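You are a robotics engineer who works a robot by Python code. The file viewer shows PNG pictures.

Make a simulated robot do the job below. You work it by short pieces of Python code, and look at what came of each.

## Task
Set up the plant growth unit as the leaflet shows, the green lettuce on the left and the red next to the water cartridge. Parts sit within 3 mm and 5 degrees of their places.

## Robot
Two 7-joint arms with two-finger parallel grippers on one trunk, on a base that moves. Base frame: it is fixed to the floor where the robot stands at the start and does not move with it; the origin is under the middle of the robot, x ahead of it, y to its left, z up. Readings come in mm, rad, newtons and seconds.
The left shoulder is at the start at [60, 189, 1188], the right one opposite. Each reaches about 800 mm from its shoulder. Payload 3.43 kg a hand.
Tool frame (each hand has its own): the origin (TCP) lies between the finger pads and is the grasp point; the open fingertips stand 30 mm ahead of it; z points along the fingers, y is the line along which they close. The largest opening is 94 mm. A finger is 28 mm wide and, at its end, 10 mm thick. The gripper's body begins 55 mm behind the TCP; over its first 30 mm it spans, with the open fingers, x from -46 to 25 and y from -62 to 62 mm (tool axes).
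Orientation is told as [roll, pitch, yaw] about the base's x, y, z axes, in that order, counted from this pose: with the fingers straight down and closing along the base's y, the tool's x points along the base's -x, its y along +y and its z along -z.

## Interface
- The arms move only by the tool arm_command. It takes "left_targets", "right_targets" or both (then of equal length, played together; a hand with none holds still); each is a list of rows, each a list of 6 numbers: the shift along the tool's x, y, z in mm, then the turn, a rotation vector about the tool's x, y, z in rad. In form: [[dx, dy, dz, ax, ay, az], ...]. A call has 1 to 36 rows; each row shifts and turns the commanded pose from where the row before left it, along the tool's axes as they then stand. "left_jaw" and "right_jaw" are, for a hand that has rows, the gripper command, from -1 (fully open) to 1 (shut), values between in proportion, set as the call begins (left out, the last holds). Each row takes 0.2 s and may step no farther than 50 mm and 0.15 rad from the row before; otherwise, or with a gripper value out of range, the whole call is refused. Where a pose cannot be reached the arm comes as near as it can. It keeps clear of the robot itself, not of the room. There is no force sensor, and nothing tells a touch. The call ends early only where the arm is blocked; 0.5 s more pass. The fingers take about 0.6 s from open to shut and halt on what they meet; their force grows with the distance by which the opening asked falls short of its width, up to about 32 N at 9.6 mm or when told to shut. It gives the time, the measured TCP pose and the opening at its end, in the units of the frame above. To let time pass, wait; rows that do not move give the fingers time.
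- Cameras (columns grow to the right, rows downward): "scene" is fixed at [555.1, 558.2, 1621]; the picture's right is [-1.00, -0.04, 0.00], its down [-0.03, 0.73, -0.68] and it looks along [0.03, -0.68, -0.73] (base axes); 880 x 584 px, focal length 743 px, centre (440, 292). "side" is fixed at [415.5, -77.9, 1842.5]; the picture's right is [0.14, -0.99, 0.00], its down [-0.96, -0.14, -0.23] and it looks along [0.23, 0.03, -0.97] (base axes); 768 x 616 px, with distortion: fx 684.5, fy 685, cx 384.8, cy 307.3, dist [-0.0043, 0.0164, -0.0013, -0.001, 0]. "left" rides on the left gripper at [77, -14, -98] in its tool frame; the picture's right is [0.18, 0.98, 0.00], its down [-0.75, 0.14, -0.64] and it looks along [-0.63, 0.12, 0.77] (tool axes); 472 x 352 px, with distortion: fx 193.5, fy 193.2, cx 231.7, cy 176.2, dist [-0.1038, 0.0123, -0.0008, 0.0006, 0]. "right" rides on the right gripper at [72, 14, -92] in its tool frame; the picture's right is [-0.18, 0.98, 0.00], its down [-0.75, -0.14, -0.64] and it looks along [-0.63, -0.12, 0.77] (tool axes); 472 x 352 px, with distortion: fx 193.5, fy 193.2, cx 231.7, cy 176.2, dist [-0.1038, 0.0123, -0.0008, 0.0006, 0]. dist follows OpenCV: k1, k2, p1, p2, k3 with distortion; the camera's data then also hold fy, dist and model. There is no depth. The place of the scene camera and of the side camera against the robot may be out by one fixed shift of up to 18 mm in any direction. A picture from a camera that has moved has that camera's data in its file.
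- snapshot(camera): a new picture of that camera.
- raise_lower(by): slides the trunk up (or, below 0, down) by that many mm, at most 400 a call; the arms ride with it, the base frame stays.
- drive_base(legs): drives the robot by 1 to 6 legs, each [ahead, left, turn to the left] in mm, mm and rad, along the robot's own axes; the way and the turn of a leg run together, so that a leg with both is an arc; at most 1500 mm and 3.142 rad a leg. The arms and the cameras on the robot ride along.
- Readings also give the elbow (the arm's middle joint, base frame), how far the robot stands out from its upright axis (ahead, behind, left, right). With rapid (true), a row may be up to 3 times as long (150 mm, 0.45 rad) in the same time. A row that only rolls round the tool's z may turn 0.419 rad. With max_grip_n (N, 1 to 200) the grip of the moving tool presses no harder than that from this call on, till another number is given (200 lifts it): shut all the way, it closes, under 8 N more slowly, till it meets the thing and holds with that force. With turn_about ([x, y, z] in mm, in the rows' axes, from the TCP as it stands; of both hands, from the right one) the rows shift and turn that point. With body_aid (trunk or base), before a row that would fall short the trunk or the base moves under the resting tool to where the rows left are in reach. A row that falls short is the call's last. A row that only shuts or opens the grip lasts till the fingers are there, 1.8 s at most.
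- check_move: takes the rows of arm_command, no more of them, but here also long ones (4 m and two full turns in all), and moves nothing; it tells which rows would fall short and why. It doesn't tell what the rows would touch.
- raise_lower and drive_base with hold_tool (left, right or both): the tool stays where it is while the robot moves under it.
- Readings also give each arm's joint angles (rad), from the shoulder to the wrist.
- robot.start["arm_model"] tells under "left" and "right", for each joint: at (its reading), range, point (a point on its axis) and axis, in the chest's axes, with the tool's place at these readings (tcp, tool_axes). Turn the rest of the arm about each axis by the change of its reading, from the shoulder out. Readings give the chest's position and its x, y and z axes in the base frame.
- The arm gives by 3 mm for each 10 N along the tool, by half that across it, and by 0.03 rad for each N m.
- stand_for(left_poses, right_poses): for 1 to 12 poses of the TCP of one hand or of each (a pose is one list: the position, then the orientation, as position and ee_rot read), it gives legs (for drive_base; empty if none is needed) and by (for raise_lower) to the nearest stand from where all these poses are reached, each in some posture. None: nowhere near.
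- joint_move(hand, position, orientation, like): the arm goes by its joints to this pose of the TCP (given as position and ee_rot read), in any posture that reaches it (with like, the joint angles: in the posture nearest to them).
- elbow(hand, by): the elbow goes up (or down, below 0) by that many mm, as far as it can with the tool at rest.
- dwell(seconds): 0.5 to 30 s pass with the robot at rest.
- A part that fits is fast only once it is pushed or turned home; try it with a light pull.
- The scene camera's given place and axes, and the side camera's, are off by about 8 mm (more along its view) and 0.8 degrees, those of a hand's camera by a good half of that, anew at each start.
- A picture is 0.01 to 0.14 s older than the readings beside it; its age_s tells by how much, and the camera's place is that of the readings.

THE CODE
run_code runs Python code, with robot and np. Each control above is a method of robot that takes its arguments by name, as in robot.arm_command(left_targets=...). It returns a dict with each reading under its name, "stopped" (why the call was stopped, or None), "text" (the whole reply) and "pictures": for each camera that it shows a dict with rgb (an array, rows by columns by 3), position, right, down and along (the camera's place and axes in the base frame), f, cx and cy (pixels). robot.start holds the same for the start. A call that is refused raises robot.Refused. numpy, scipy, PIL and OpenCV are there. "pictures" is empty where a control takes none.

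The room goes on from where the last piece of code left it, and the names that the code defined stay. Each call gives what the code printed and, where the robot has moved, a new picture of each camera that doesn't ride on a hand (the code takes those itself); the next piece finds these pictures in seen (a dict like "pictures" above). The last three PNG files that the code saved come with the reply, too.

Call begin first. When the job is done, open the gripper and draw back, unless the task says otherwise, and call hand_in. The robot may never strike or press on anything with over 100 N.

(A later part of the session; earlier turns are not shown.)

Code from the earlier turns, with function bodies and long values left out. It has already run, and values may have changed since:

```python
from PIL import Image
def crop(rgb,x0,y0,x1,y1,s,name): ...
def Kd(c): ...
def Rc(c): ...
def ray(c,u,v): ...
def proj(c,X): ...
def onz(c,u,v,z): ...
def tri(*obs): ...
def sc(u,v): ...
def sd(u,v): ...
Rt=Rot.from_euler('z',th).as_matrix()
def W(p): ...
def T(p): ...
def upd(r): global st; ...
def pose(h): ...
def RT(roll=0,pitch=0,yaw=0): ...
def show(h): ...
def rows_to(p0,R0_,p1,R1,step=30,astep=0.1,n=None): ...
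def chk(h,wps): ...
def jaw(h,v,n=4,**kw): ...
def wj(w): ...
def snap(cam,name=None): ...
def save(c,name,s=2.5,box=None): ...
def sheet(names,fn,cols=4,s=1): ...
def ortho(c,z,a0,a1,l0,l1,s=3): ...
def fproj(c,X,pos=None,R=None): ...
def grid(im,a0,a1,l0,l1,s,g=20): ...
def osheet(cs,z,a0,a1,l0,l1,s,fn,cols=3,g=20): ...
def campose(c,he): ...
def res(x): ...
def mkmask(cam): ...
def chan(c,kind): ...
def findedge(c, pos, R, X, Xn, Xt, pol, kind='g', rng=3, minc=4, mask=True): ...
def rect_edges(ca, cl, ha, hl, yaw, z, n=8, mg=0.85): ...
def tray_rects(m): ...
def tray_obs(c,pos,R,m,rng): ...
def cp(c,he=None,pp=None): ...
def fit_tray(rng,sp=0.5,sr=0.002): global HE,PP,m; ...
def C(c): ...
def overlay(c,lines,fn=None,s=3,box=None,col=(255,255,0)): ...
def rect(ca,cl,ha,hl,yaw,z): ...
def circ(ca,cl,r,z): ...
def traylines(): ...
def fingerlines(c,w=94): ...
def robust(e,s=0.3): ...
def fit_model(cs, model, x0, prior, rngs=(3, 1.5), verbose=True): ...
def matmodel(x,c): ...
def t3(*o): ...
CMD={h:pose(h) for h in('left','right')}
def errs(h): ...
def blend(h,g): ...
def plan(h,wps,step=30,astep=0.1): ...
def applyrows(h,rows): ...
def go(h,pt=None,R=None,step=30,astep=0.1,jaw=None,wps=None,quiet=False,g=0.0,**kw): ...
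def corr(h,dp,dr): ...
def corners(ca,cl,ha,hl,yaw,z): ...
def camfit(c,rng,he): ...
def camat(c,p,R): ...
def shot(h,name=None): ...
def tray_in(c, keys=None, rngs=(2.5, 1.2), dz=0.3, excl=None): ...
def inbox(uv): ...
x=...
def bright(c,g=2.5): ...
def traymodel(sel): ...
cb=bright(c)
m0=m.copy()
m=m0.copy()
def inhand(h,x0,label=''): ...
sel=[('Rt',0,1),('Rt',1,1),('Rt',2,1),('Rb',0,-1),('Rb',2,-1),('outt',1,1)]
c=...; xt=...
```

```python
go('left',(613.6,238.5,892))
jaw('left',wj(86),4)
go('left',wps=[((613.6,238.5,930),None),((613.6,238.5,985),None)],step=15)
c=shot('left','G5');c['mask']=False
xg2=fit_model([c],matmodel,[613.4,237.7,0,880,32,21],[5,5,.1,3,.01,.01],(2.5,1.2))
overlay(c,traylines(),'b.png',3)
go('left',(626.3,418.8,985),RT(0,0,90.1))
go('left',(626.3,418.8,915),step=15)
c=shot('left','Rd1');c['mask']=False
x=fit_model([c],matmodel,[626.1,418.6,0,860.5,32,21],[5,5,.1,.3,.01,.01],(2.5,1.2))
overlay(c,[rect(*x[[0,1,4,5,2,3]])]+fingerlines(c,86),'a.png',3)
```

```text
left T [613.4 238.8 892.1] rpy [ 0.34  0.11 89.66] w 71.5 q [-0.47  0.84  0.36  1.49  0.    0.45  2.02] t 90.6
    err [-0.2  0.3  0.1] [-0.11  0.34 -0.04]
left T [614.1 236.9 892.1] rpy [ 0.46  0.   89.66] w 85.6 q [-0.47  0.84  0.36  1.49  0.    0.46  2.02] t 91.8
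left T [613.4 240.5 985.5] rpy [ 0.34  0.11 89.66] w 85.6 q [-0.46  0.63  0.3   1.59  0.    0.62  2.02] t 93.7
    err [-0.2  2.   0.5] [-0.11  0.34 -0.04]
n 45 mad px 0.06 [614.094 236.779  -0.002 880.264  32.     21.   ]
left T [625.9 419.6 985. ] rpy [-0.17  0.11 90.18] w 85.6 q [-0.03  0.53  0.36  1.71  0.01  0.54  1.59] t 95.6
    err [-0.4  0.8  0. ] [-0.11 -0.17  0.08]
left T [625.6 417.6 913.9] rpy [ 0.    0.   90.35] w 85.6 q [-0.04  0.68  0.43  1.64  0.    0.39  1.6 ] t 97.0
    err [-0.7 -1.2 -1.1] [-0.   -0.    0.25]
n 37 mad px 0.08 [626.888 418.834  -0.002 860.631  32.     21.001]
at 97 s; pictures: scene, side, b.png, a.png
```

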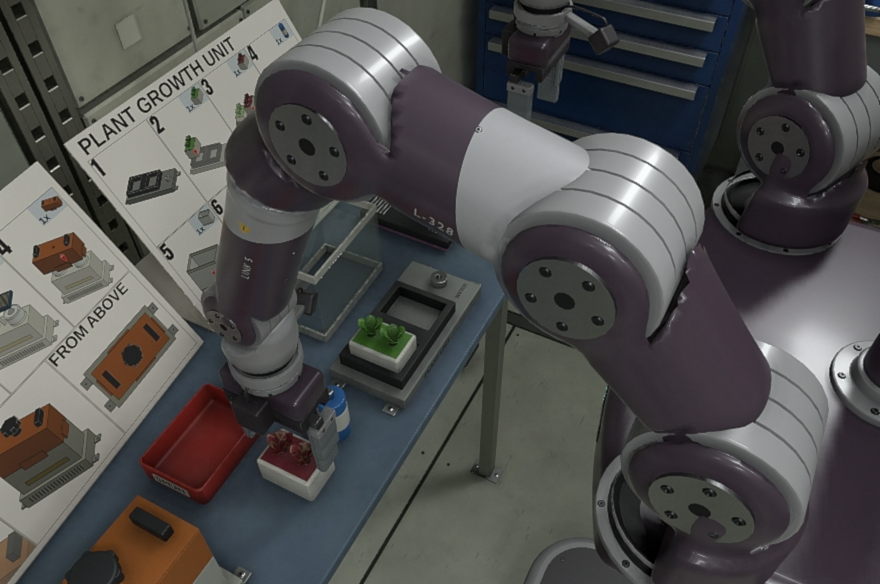

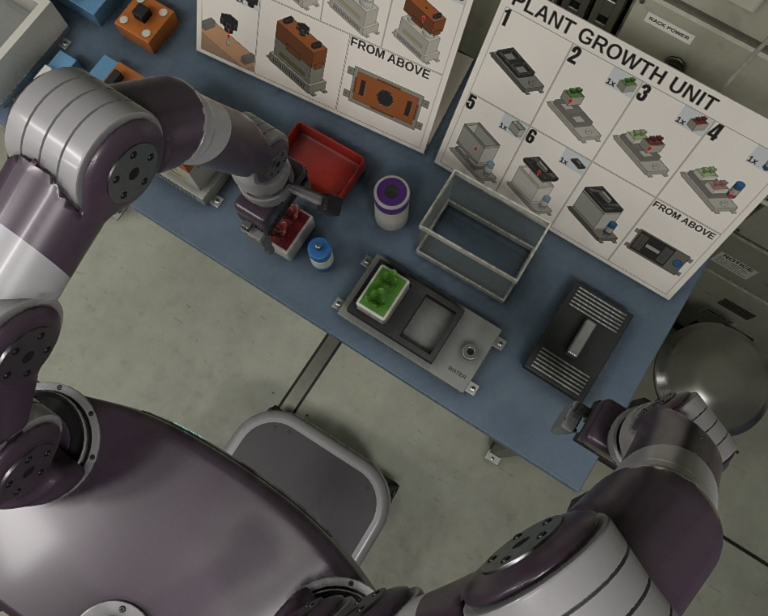

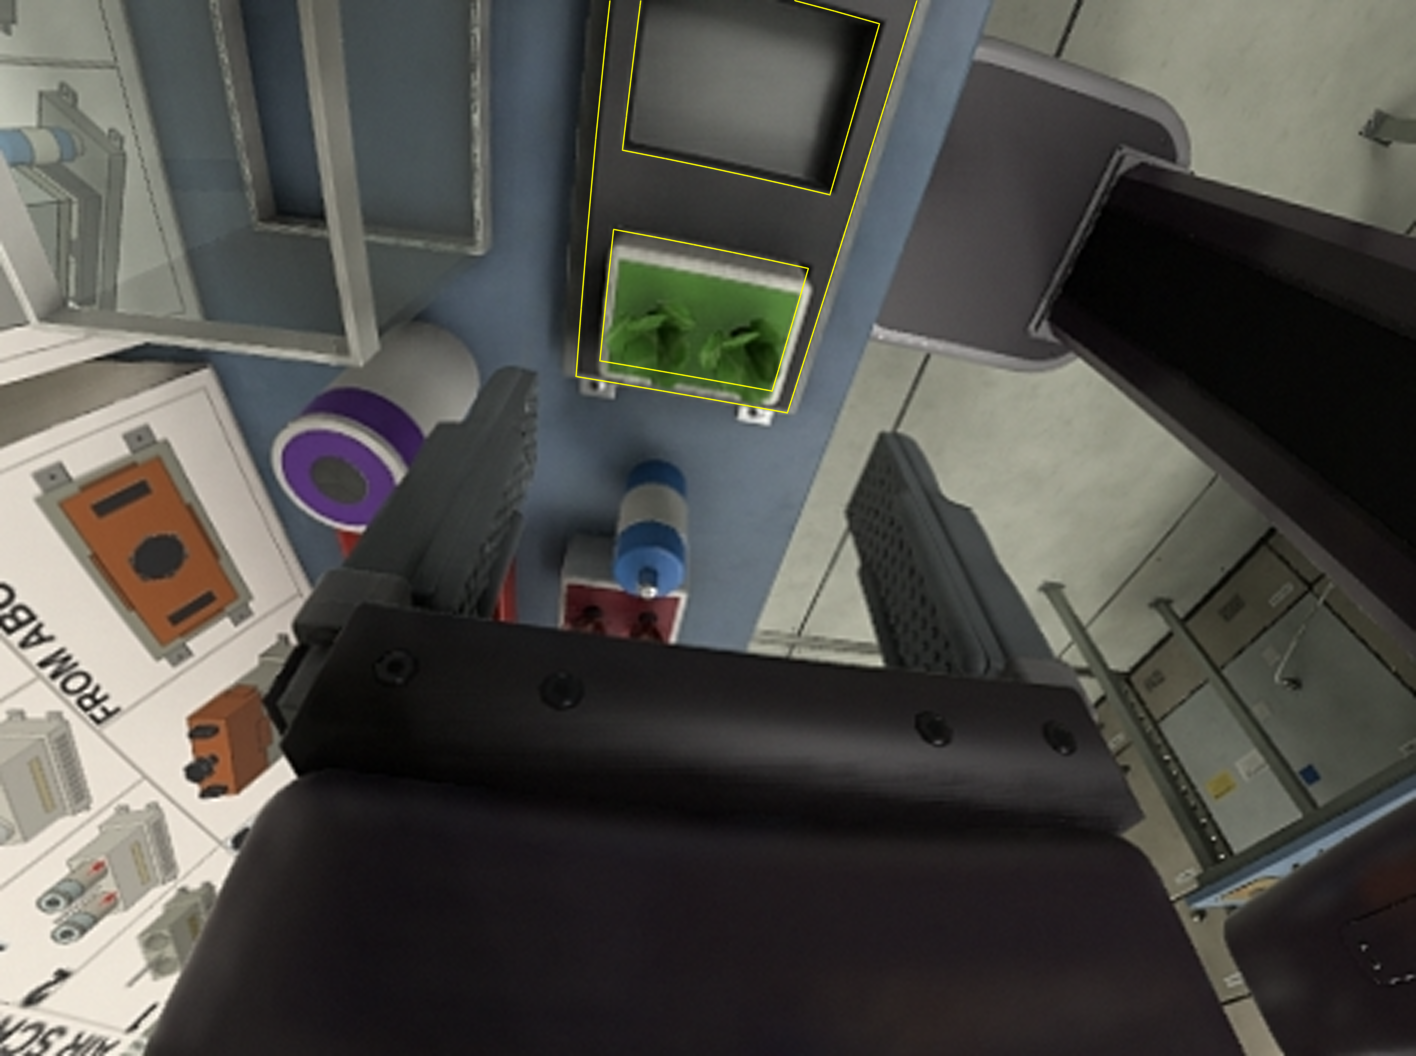

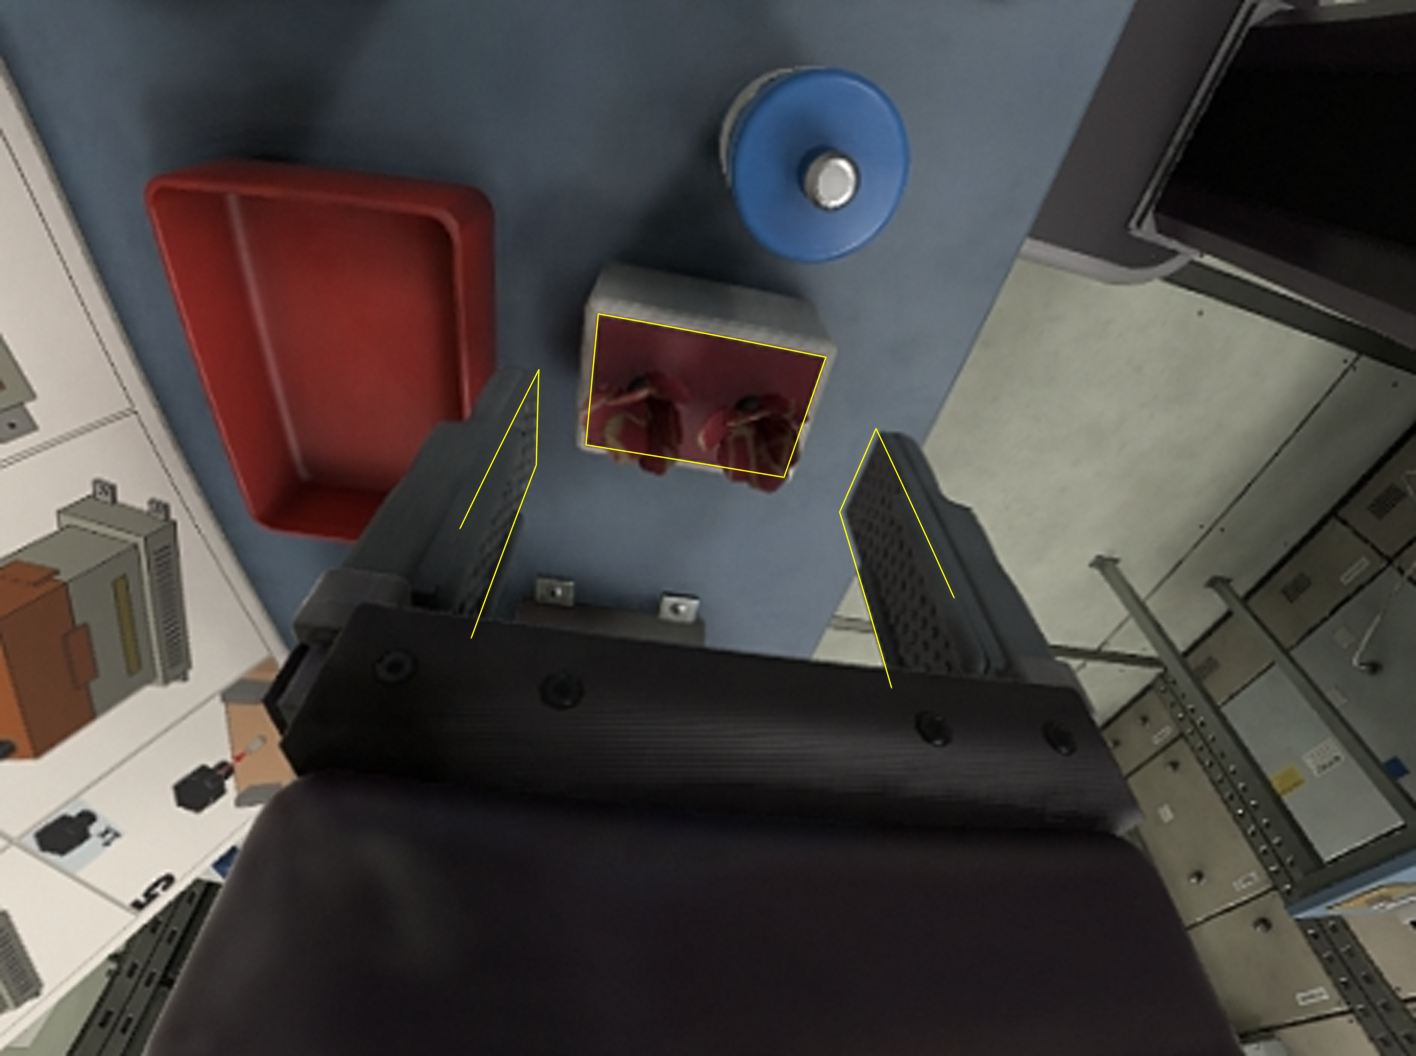

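```python
go('left',(627.2,419,905),RT(0,0,89.9),jaw=wj(83))
go('left',(627.2,419,873.5),step=10)
jaw('left',1,6,max_grip_n=16)
c,d=inhand('left',(-.6,-.3,-12.5))
go('left',wps=[((627.2,419,900),None),((622,419,990),None),((614,159.8,990),RT(0,0,89.7))],step=25)
for z in(945,922):
    go('left',(614,159.8,z),step=15)
    c,d=inhand('left',d)
sel=[('Rt',0,1),('Rt',1,1),('Rt',3,-1),('outt',1,1),('outt',3,1),('outt',0,-1)]
xt=fit_model([bright(c,1.5)],traymodel(sel),[-.5,0,0,0],[4,4,.02,.5],(2.5,1.2));print([(o[0],o[1].sum()) for o in fit_model.O[0]])
p=T(CMD['left'][0])+d
overlay(bright(c,1.5),traylines()+[rect(p[0],p[1],36,25,-.004,p[2]-40)],'a.png',6,(150,0,340,200))
```

```text
left T [627.  417.1 905.7] rpy [ 0.11 -0.11 90.35] w 83.0 q [-0.03  0.71  0.43  1.62 -0.    0.38  1.6 ] t 97.8
    err [-0.2 -1.9  0.7] [0.11 0.11 0.45]
left T [626.6 419.7 872.7] rpy [ 0.11 -0.11 90.35] w 83.0 q [-0.03  0.8   0.45  1.56 -0.    0.33  1.6 ] t 99.1
    err [-0.6  0.7 -0.8] [0.11 0.11 0.45]
left T [626.4 419.1 872.3] rpy [ 0.11  0.   90.35] w 71.7 q [-0.03  0.8   0.45  1.56  0.    0.33  1.59] t 100.8
   box-tcp [ -0.63  -2.29 -12.01] yaw -0.0025
left T [614.3 159.6 991. ] rpy [-0.11  0.11 89.72] w 71.7 q [-0.62  0.73  0.27  1.4   0.    0.74  2.18] t 104.8
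    err [ 0.3 -0.2  1. ] [-0.12 -0.11  0.02]
left T [616.  161.4 944.7] rpy [-0.11  0.11 89.72] w 71.7 q [-0.61  0.81  0.3   1.37  0.    0.66  2.17] t 105.8
    err [ 2.   1.6 -0.3] [-0.12 -0.11  0.02]
   box-tcp [ -0.63  -2.36 -11.98] yaw -0.008
left T [615.7 159.5 920.6] rpy [-0.11  0.11 89.72] w 71.7 q [-0.62  0.86  0.31  1.34  0.    0.62  2.17] t 106.5
    err [ 1.7 -0.3 -1.4] [-0.12 -0.11  0.02]
   box-tcp [ -0.64  -2.34 -11.98] yaw -0.0078
n 13 mad px 0.1 [-0.871  1.181  0.015  0.258]
[(2, np.int64(4)), (3, np.int64(4)), (5, np.int64(5))]
at 107 s; pictures: scene, side, a.png
```

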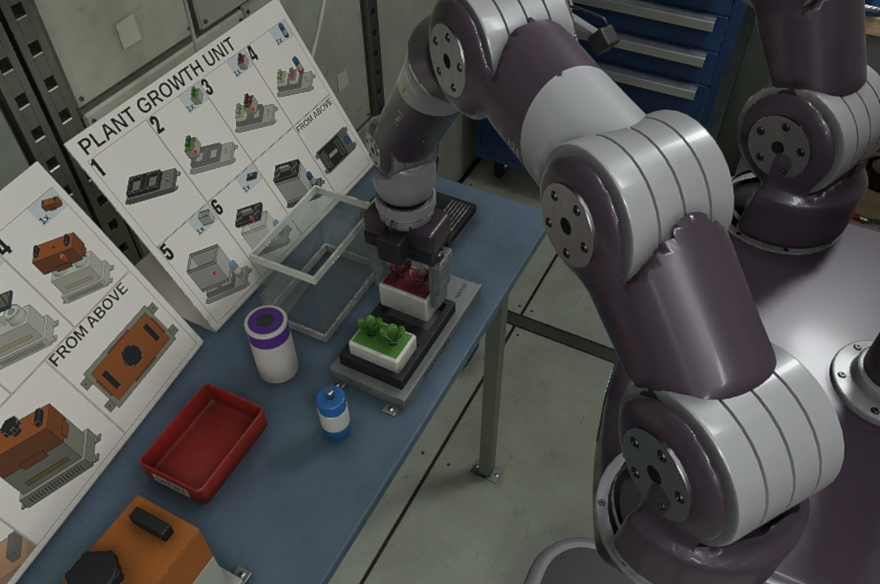

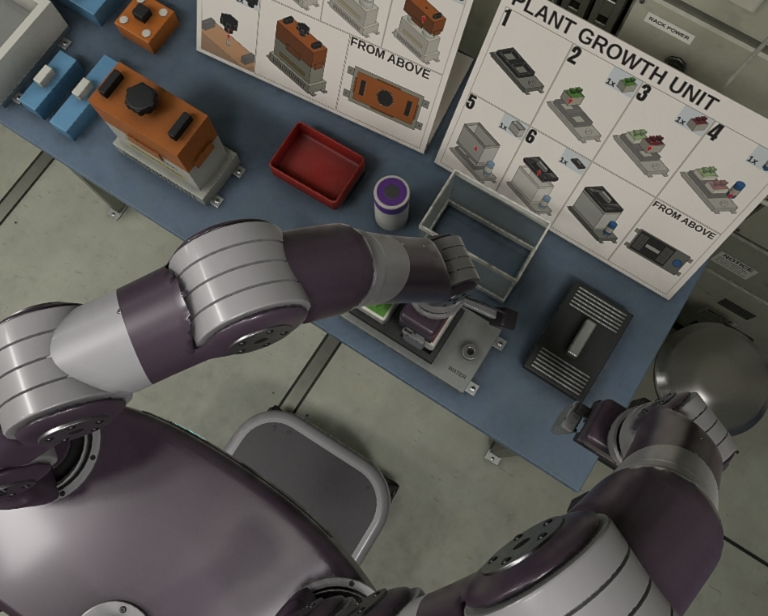

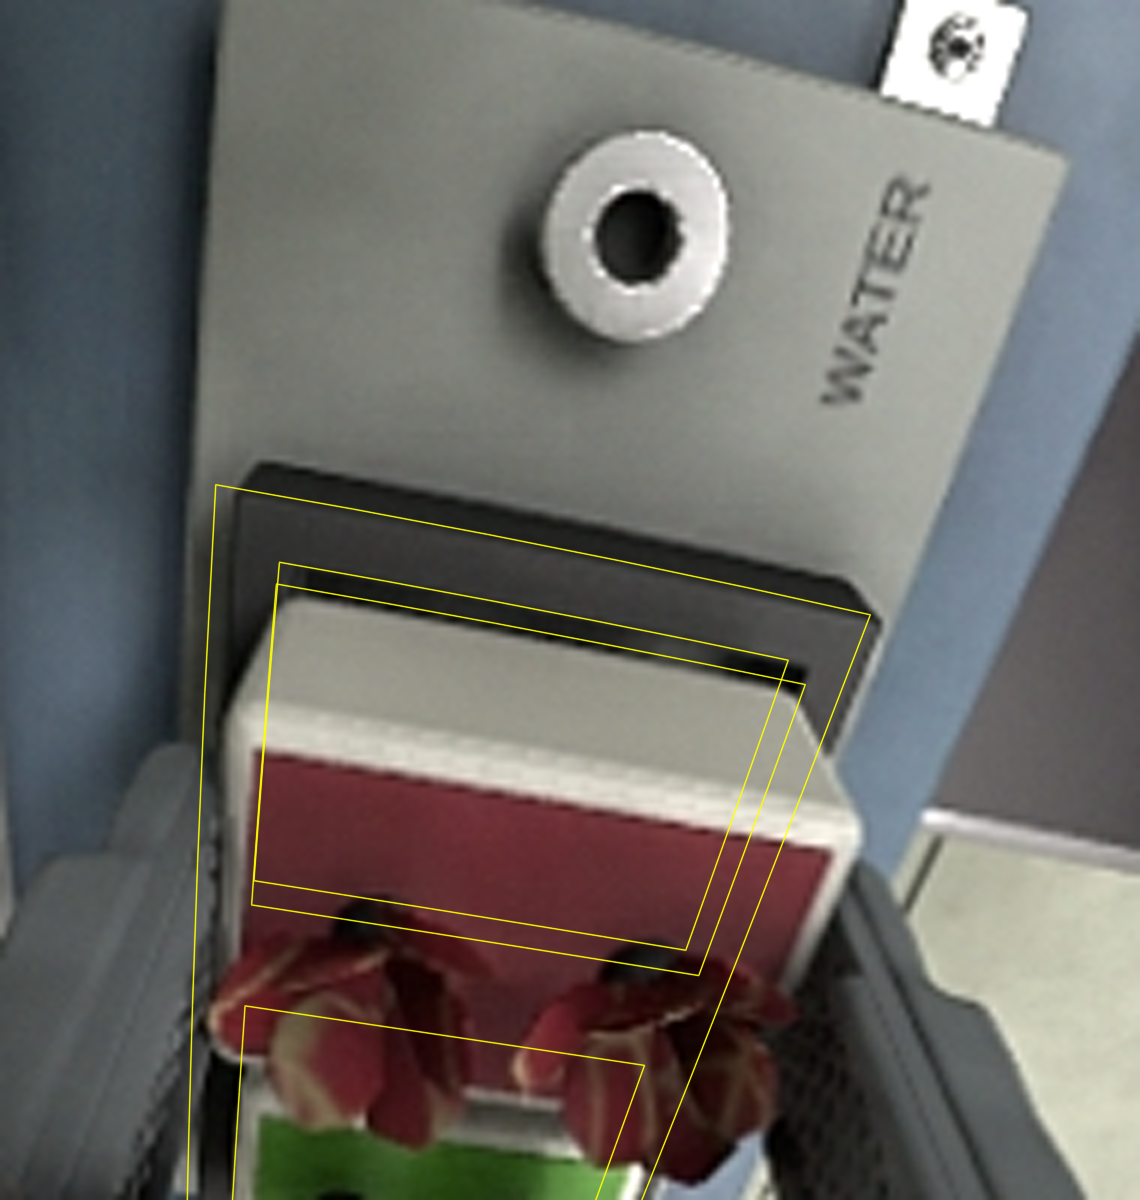

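```python
sel=[('Rt',3,-1),('outt',1,1),('outt',3,-1),('outb',3,1),('outt',0,1)]
def meas_right_pocket(x0):
    c,d2=inhand('left',d)
    xt=fit_model([bright(c,1.5)],traymodel(sel),x0,[4,4,.01,.5],(2,1.2));print([(o[0],o[1].sum()) for o in fit_model.O[0]])
    p=T(CMD['left'][0])+d2
    tgt=np.array([m[0]+xt[0]-.2,m[1]+xt[1]-m[9]]);print('need',tgt-p[:2])
    m0=m.copy();m[:4]+=xt
    overlay(bright(c,1.5),traylines()+[rect(p[0],p[1],36,25,-.004,p[2]-40)],'a.png',6,(150,0,340,200));m[:]=m0
    return c,xt,tgt-p[:2]
c,xt,nd=meas_right_pocket([-2.5,1,0,0])
p=T(CMD['left'][0]);go('left',(p[0]+nd[0],p[1]+nd[1],918),RT(0,0,89.85))
c,xt,nd=meas_right_pocket(xt)
```

```text
box-tcp [ -0.63  -2.36 -11.96] yaw -0.0072
n 52 mad px 0.16 [-2.295  0.606 -0.003 -0.168]
[(0, np.int64(3)), (1, np.int64(9)), (2, np.int64(14)), (3, np.int64(14)), (4, np.int64(12))]
need [-1.808  2.659]
left T [611.9 163.2 917.5] rpy [-0.11  0.   89.77] w 71.7 q [-0.61  0.86  0.32  1.34  0.    0.61  2.17] t 107.2
    err [-0.2  0.7 -0.5] [-0.   -0.11 -0.08]
   box-tcp [ -0.62  -2.35 -11.99] yaw -0.0054
n 46 mad px 0.18 [-2.212  0.622  0.001 -0.059]
[(1, np.int64(8)), (2, np.int64(14)), (3, np.int64(14)), (4, np.int64(10))]
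need [0.074 0.003]
at 107 s; pictures: scene, side, a.png
```

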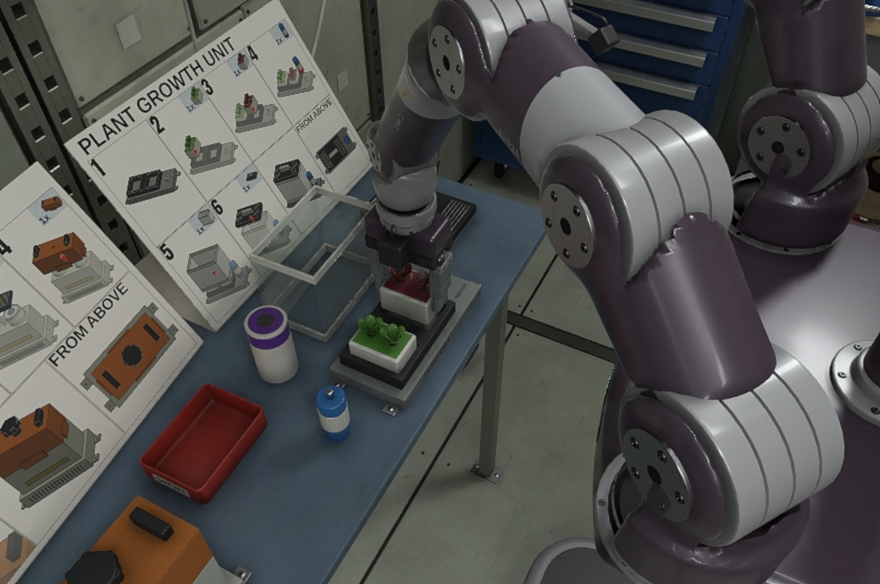

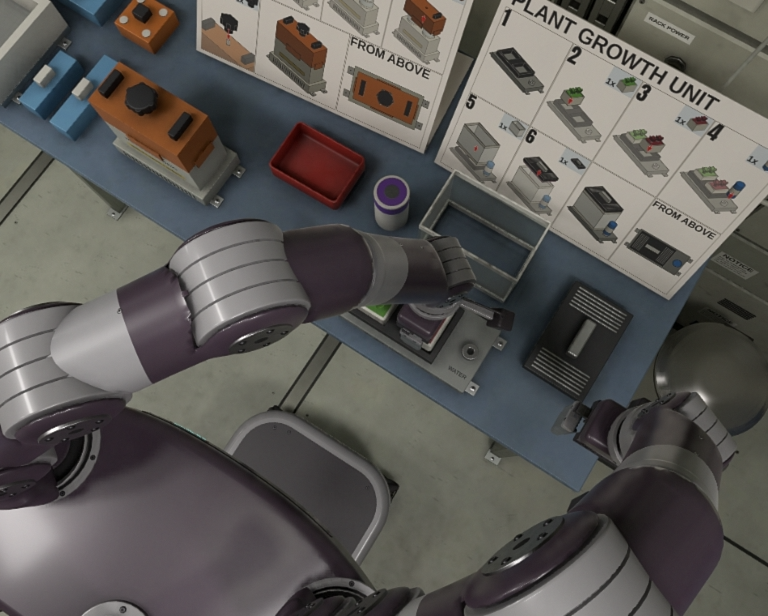

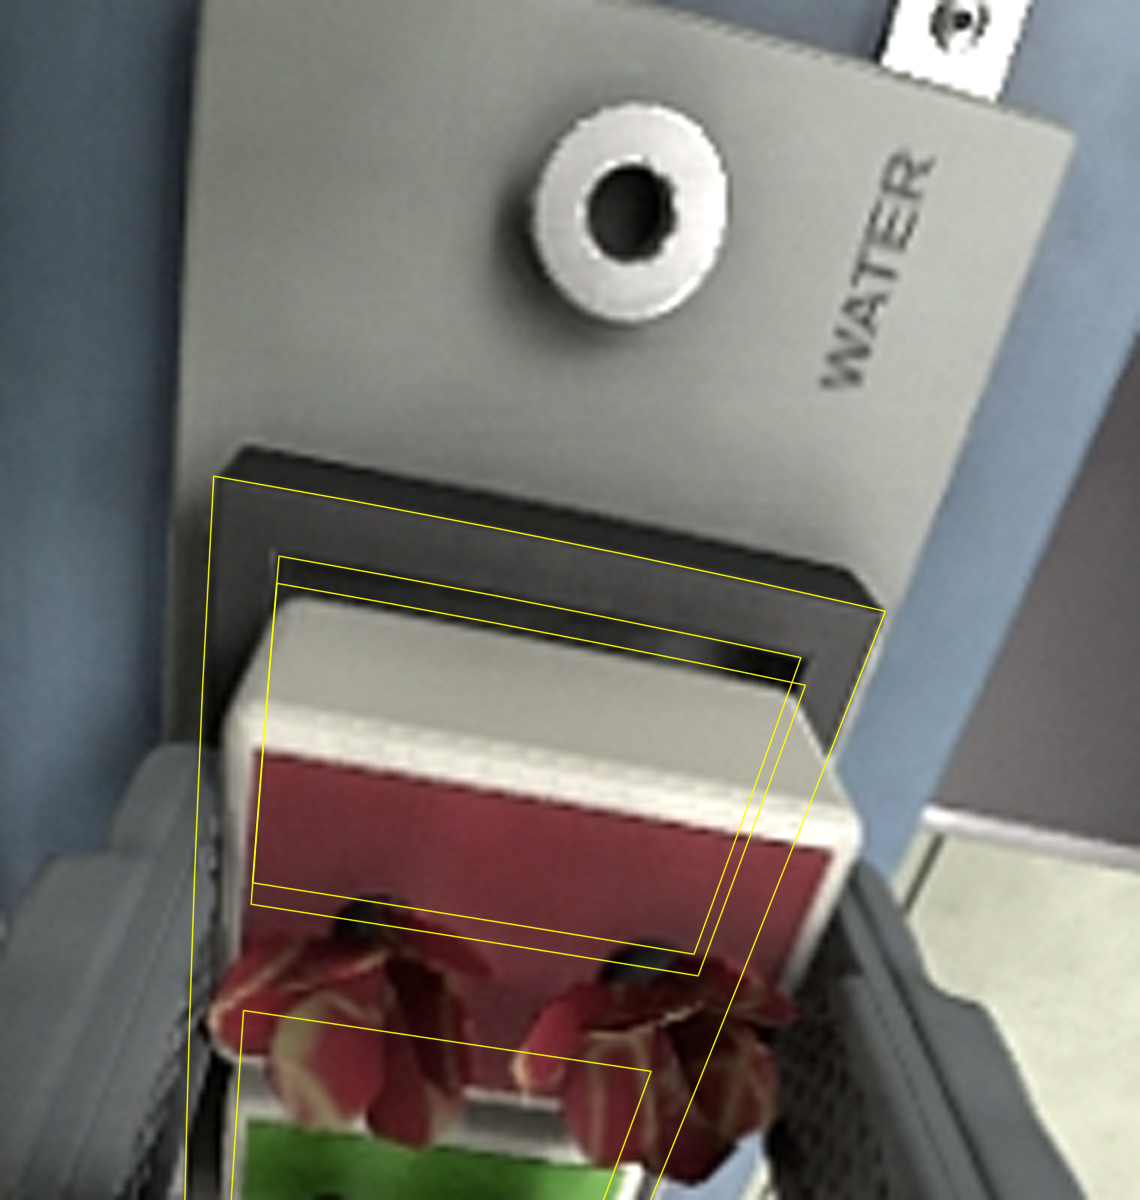

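```python
p=T(CMD['left'][0])
for z in(912,907,902,896,893,891):
    go('left',(p[0],p[1],z),RT(0,0,90),step=4)
    c,d2=inhand('left',d)
    xt=fit_model([bright(c,1.5)],traymodel(sel),xt,[4,4,.01,2],(2,1.2))
    if abs(d2[2]-d[2])>1 or errs('left')[0][2]>2.8: print('touch?');break
overlay(c,[],'a.png',5,(130,0,360,210))
```

```text
left T [612.7 162.8 912.4] rpy [-0.06  0.06 90.29] w 71.7 q [-0.61  0.88  0.32  1.34  0.    0.6   2.18] t 107.9
    err [0.5 0.4 0.4] [-0.06 -0.06  0.29]
   box-tcp [ -0.61  -2.34 -11.99] yaw -0.0019
n 46 mad px 0.16 [-1.84   0.202 -0.005 -0.252]
left T [612.4 162.5 906.7] rpy [-0.17  0.17 90.06] w 71.7 q [-0.61  0.89  0.33  1.33  0.    0.59  2.18] t 108.6
    err [ 0.2  0.  -0.3] [-0.17 -0.17  0.06]
   box-tcp [ -0.61  -2.36 -11.98] yaw -0.002
n 49 mad px 0.19 [-1.601  0.845 -0.004  0.672]
left T [612.2 161.5 900.2] rpy [-0.17  0.17 90.06] w 71.7 q [-0.61  0.9   0.33  1.33  0.    0.58  2.18] t 109.3
    err [-0.  -0.9 -1.8] [-0.17 -0.17  0.06]
   box-tcp [ -0.61  -2.34 -12.  ] yaw -0.0023
n 55 mad px 0.15 [-1.54   0.704 -0.004  0.608]
left T [612.6 162.5 895.1] rpy [-0.17  0.17 90.06] w 71.7 q [-0.61  0.91  0.33  1.32  0.    0.57  2.18] t 110.0
    err [ 0.4  0.  -0.9] [-0.17 -0.17  0.06]
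   box-tcp [ -0.62  -2.32 -12.03] yaw -0.0021
n 49 mad px 0.16 [-1.549  0.637 -0.005  0.69 ]
left T [612.3 161.8 893.5] rpy [-0.23  0.17 89.95] w 71.7 q [-0.62  0.92  0.34  1.31  0.    0.57  2.18] t 110.6
    err [ 0.1 -0.7  0.5] [-0.17 -0.23 -0.05]
   box-tcp [ -0.62  -2.33 -12.  ] yaw -0.0015
n 50 mad px 0.19 [-1.519  0.714 -0.004  0.114]
left T [613.  161.3 892.3] rpy [-0.06  0.11 90.06] w 71.7 q [-0.62  0.92  0.34  1.31  0.    0.57  2.18] t 111.0
    err [ 0.8 -1.1  1.3] [-0.11 -0.06  0.06]
   box-tcp [ -0.61  -2.33 -12.02] yaw -0.0029
n 50 mad px 0.16 [-1.543  0.681 -0.003 -0.728]
at 111 s; pictures: scene, side, a.png
```

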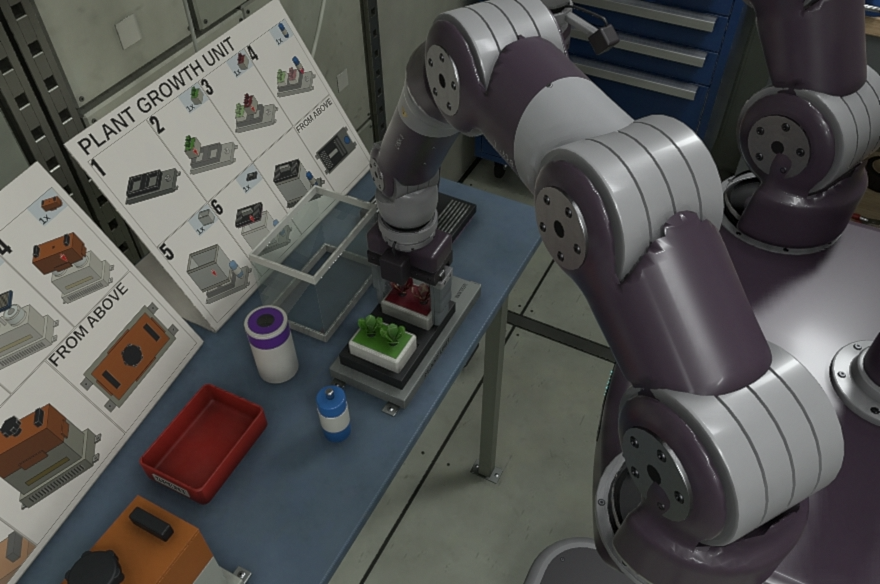

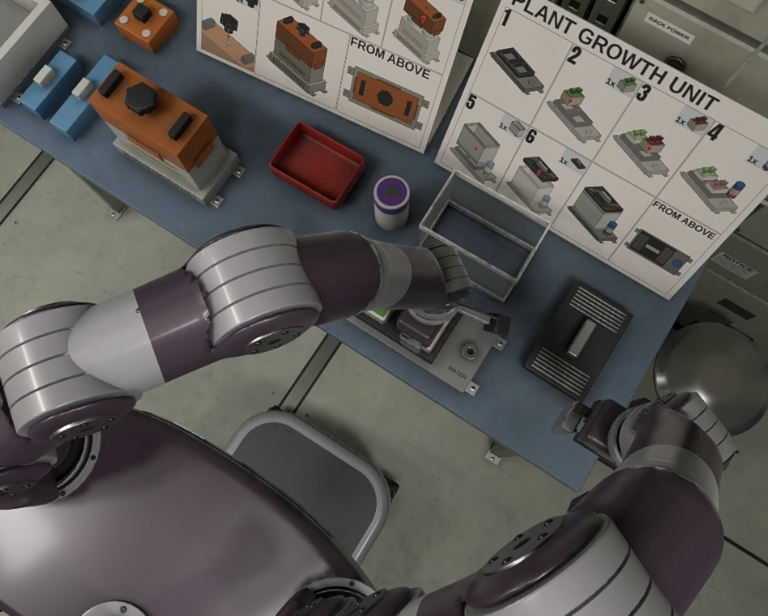

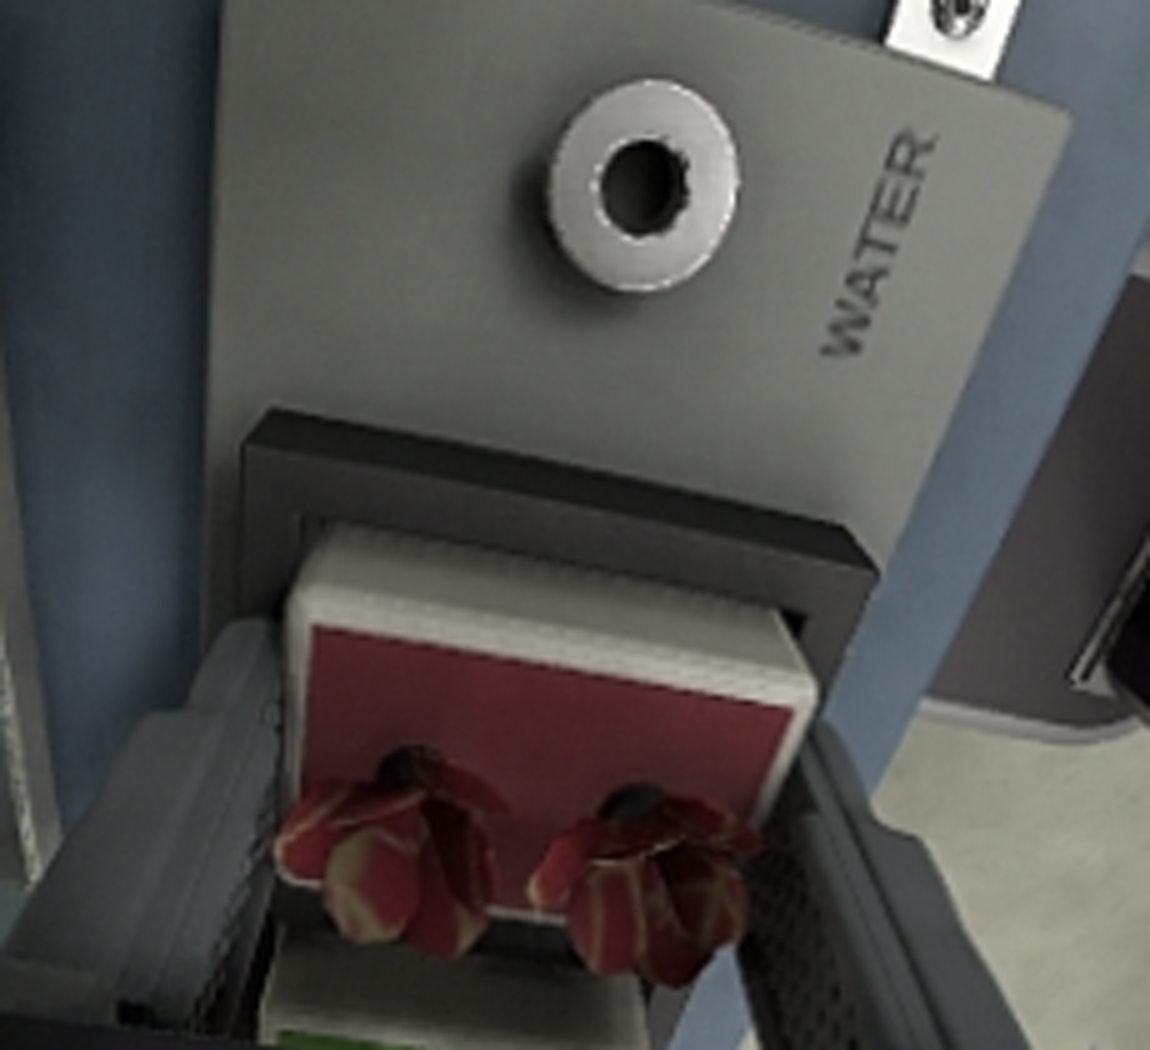

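```python
cport=c;xport=xt.copy()
go('left',(p[0],p[1],892.3))
jaw('left',wj(86),4)
go('left',wps=[((p[0],p[1],930),None),((p[0],p[1],990),None)],step=15)
c=shot('left','Rd5');c['mask']=False
xr2=fit_model([c],matmodel,[612,160,0,880,32,21],[5,5,.1,3,.01,.01],(2.5,1.2))
def circ_edges(ca,cl,r,z,n=24,t0=0,t1=2*np.pi):
    t=np.linspace(t0,t1,n,endpoint=False);nn=np.stack([np.cos(t),np.sin(t),0*t],1)@Rt.T;tt=np.stack([-np.sin(t),np.cos(t),0*t],1)@Rt.T
    X=W((ca,cl,z))+r*nn;return X,X+nn,X+tt
def portmodel(x,c):
    return [(*circ_edges(x[0],x[1],x[3],x[2]),1,'g',15),(*circ_edges(x[0],x[1],x[4],x[2]),-1,'g',10)]
cs=[C(n) for n in['R4','R7']]
cq=dict(cport);cq['position']=cq['position']-W((xport[0],xport[1],xport[3]));cs.append(cq)
xp=fit_model(cs,portmodel,[613.5,86.8,851.5,5.5,12],[3,3,3,2,2],(2,1.2))
ims=[]
for cc in cs+[C(n) for n in['R9','R10','R11','L11','L2']]:
    u,v=fproj(cc,W(xp[:3]))[0].round().astype(int);u=max(u,28);v=max(v,28)
    ims.append(overlay(cc,[circ(xp[0],xp[1],xp[3],xp[2]),circ(xp[0],xp[1],xp[4],xp[2])],None,8,(u-28,v-28,u+28,v+28)))
Image.fromarray(np.vstack([np.hstack(ims[:4]),np.hstack(ims[4:])])).save('a.png')
def cartlines(x):
    return [circ(x[0],x[1],x[2],x[3]),circ(x[0],x[1],x[2],820),circ(x[0],x[1],x[4],x[5]),circ(x[0],x[1],x[4],x[3])]
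xc=[616.3,349.9,17,892,4.5,905]
ims=[]
for n in['L14','L15','L17','Rd1','R2','R5','R11','L10']:
    cc=C(n);u,v=fproj(cc,W((616,350,870)))[0].round().astype(int);u=min(max(u,45),427);v=max(v,45)
    ims.append(overlay(cc,cartlines(xc),None,5,(u-45,v-45,u+45,v+45)))
Image.fromarray(np.vstack([np.hstack(ims[:4]),np.hstack(ims[4:])])).save('b.png')
```

```text
left T [613.  161.4 892.3] rpy [-0.06  0.06 90.  ] w 71.7 q [-0.61  0.92  0.34  1.31  0.    0.57  2.18] t 111.3
    err [ 0.8 -1.   0. ] [-0.06 -0.06  0.  ]
left T [612.5 163.6 892.8] rpy [-0.11  0.   90.06] w 85.5 q [-0.61  0.92  0.34  1.31  0.    0.57  2.18] t 112.5
left T [610.5 162.6 990.5] rpy [-0.17  0.11 89.95] w 85.5 q [-0.61  0.71  0.29  1.41  0.    0.73  2.18] t 114.4
    err [-1.7  0.2  0.5] [-0.11 -0.17 -0.05]
n 44 mad px 0.07 [612.631 159.752  -0.001 881.048  32.     21.   ]
n 143 mad px 0.17 [613.174  86.324 850.762   5.282  11.653]
at 114 s; pictures: scene, side, a.png, b.png
```

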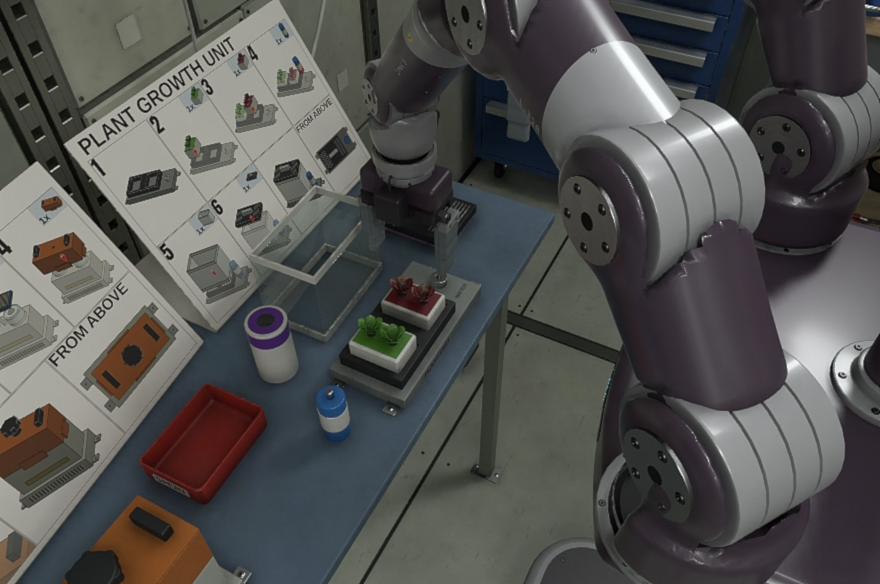

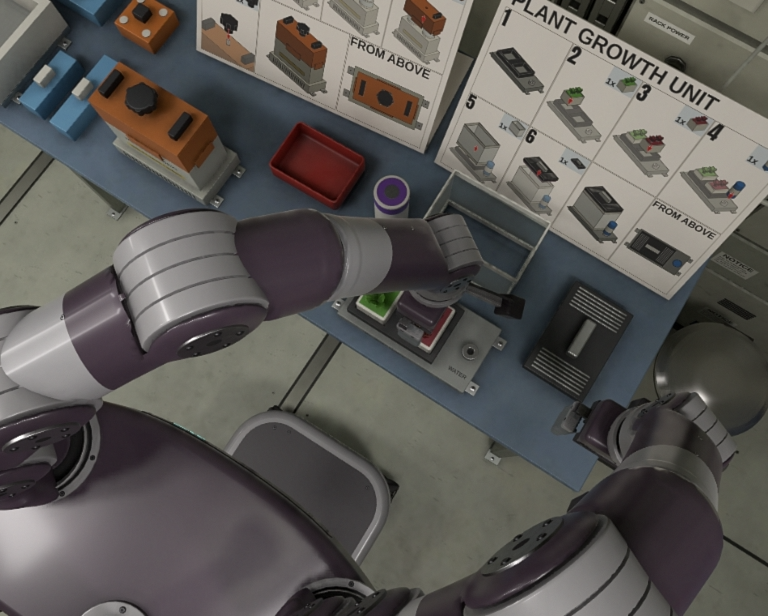

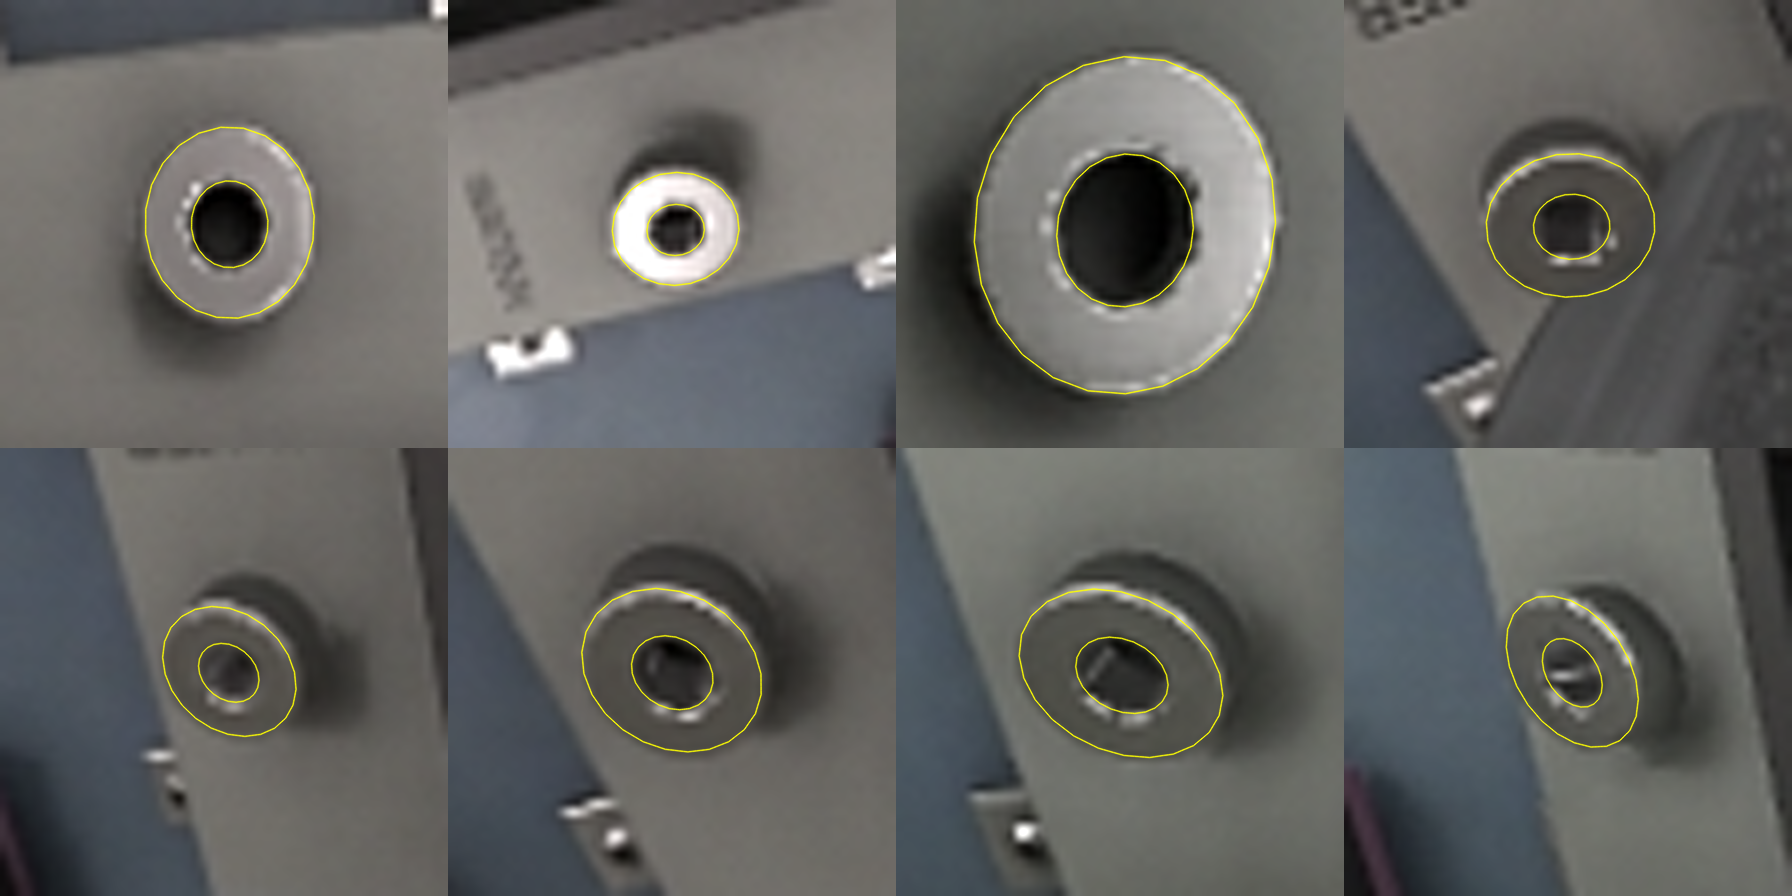

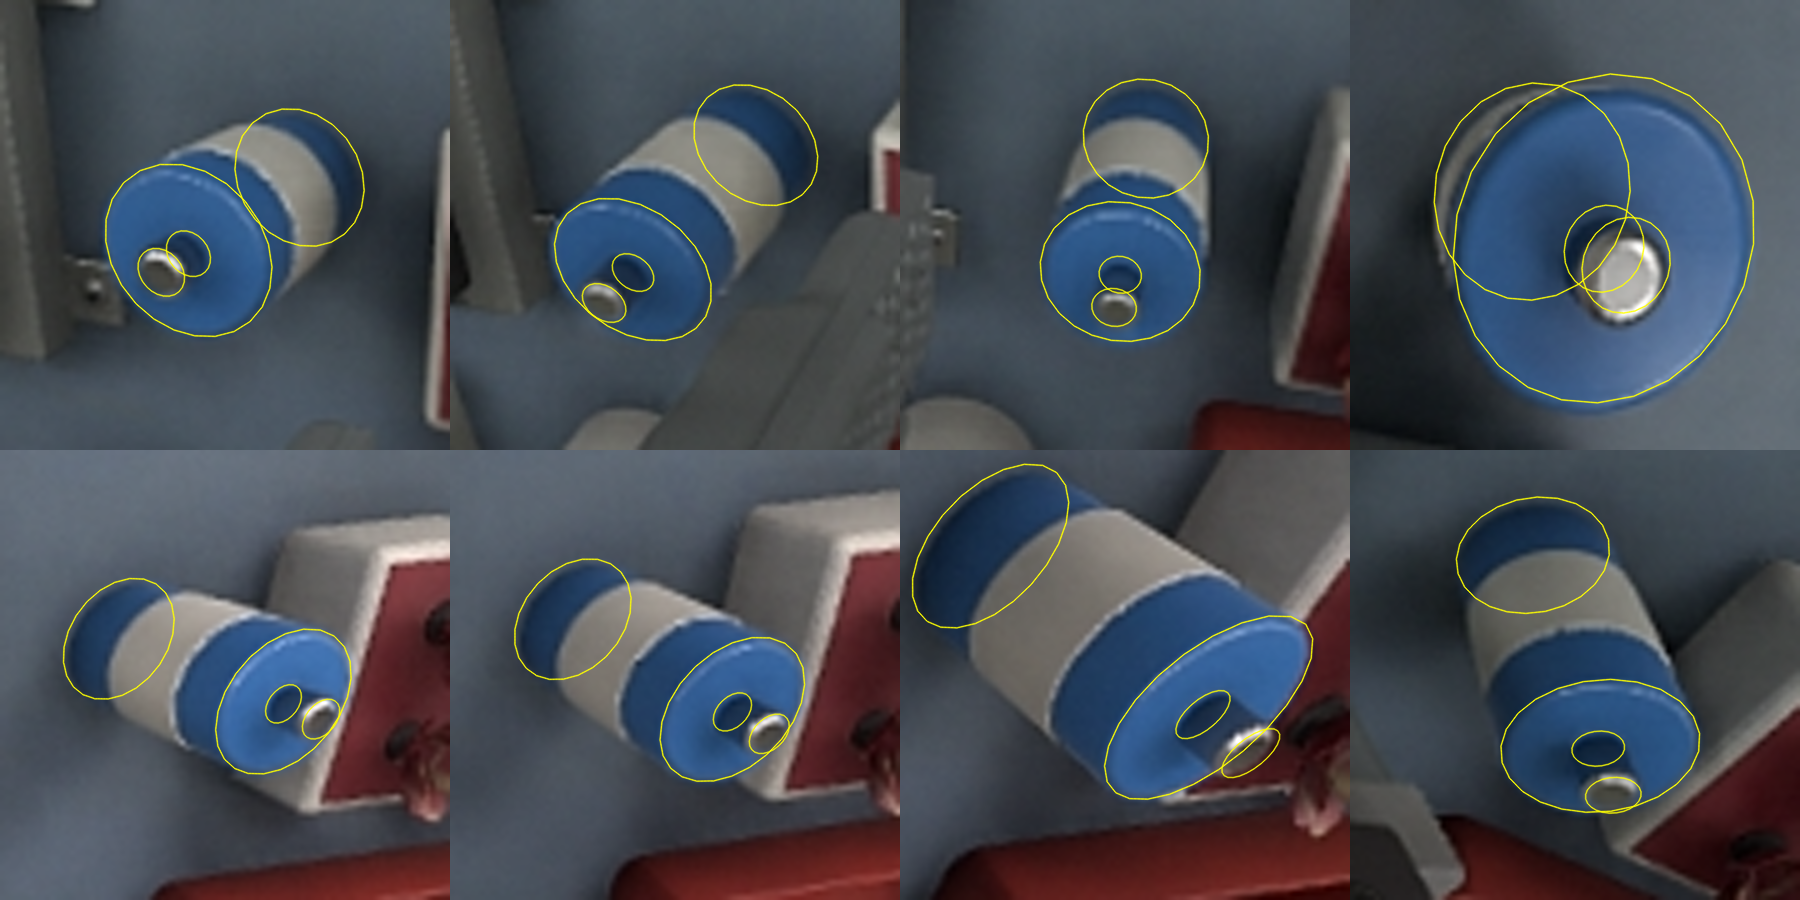

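```python
go('left',(616.5,350,990),RT(0,0,0),astep=.13)
for z in(1040,1100):
    chk('left',[((600,330,z),RT(0,-60,0)),((580,280,z),RT(0,-90,-90))])
    chk('right',[((600,50,z),RT(0,-60,0)),((580,200,z),RT(0,-90,90))])
chk('left',[((580,280,1060),RT(-90,0,0))])
chk('right',[((580,200,1060),RT(90,0,0))])
```

```text
left T [614.9 350.  989.5] rpy [-0.29  0.11 -0.01] w 85.5 q [-0.2   0.49  0.41  1.69  0.01  0.55  0.19] t 117.4
    err [-1.6 -0.  -0.5] [-0.29  0.11 -0.01]
left hand would fall short: row 4, 5, 6, 7 (row 4: joint 2, 7 at its end (1 is at the shoulder); short by 10.0 mm and 0.349 rad; another posture of the arm reaches the last pose; with body_aid the robot looks for a place from which the rows are in reach)
right hand would fall short: row 3, 4, 5, 6, 7 (row 3: joint 2, 5, 7 at its end (1 is at the shoulder); short by 33.0 mm and 0.227 rad; another posture of the arm reaches the last pose; with body_aid the robot looks for a place from which the rows are in reach)
left hand would fall short: row 4, 5, 6, 7 (row 4: joint 2, 7 at its end (1 is at the shoulder); short by 8.0 mm and 0.297 rad; another posture of the arm reaches the last pose; with body_aid the robot looks for a place from which the rows are in reach)
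right hand would fall short: row 3, 5, 6, 7 (row 3: joint 2, 5, 7 at its end (1 is at the shoulder); short by 28.0 mm and 0.175 rad; another posture of the arm reaches the last pose; with body_aid the robot looks for a place from which the rows are in reach)
left hand would fall short: row 3, 4 (row 3: joint 6 at its end (1 is at the shoulder); short by 21.0 mm and 0.314 rad; another posture of the arm reaches the last pose; with body_aid the robot looks for a place from which the rows are in reach)
right hand would fall short: row 2, 3, 4 (row 2: joint 6 at its end (1 is at the shoulder); short by 24.0 mm and 0.14 rad; another posture of the arm reaches the last pose; with body_aid the robot looks for a place from which the rows are in reach)
at 117 s; pictures: scene, side
```

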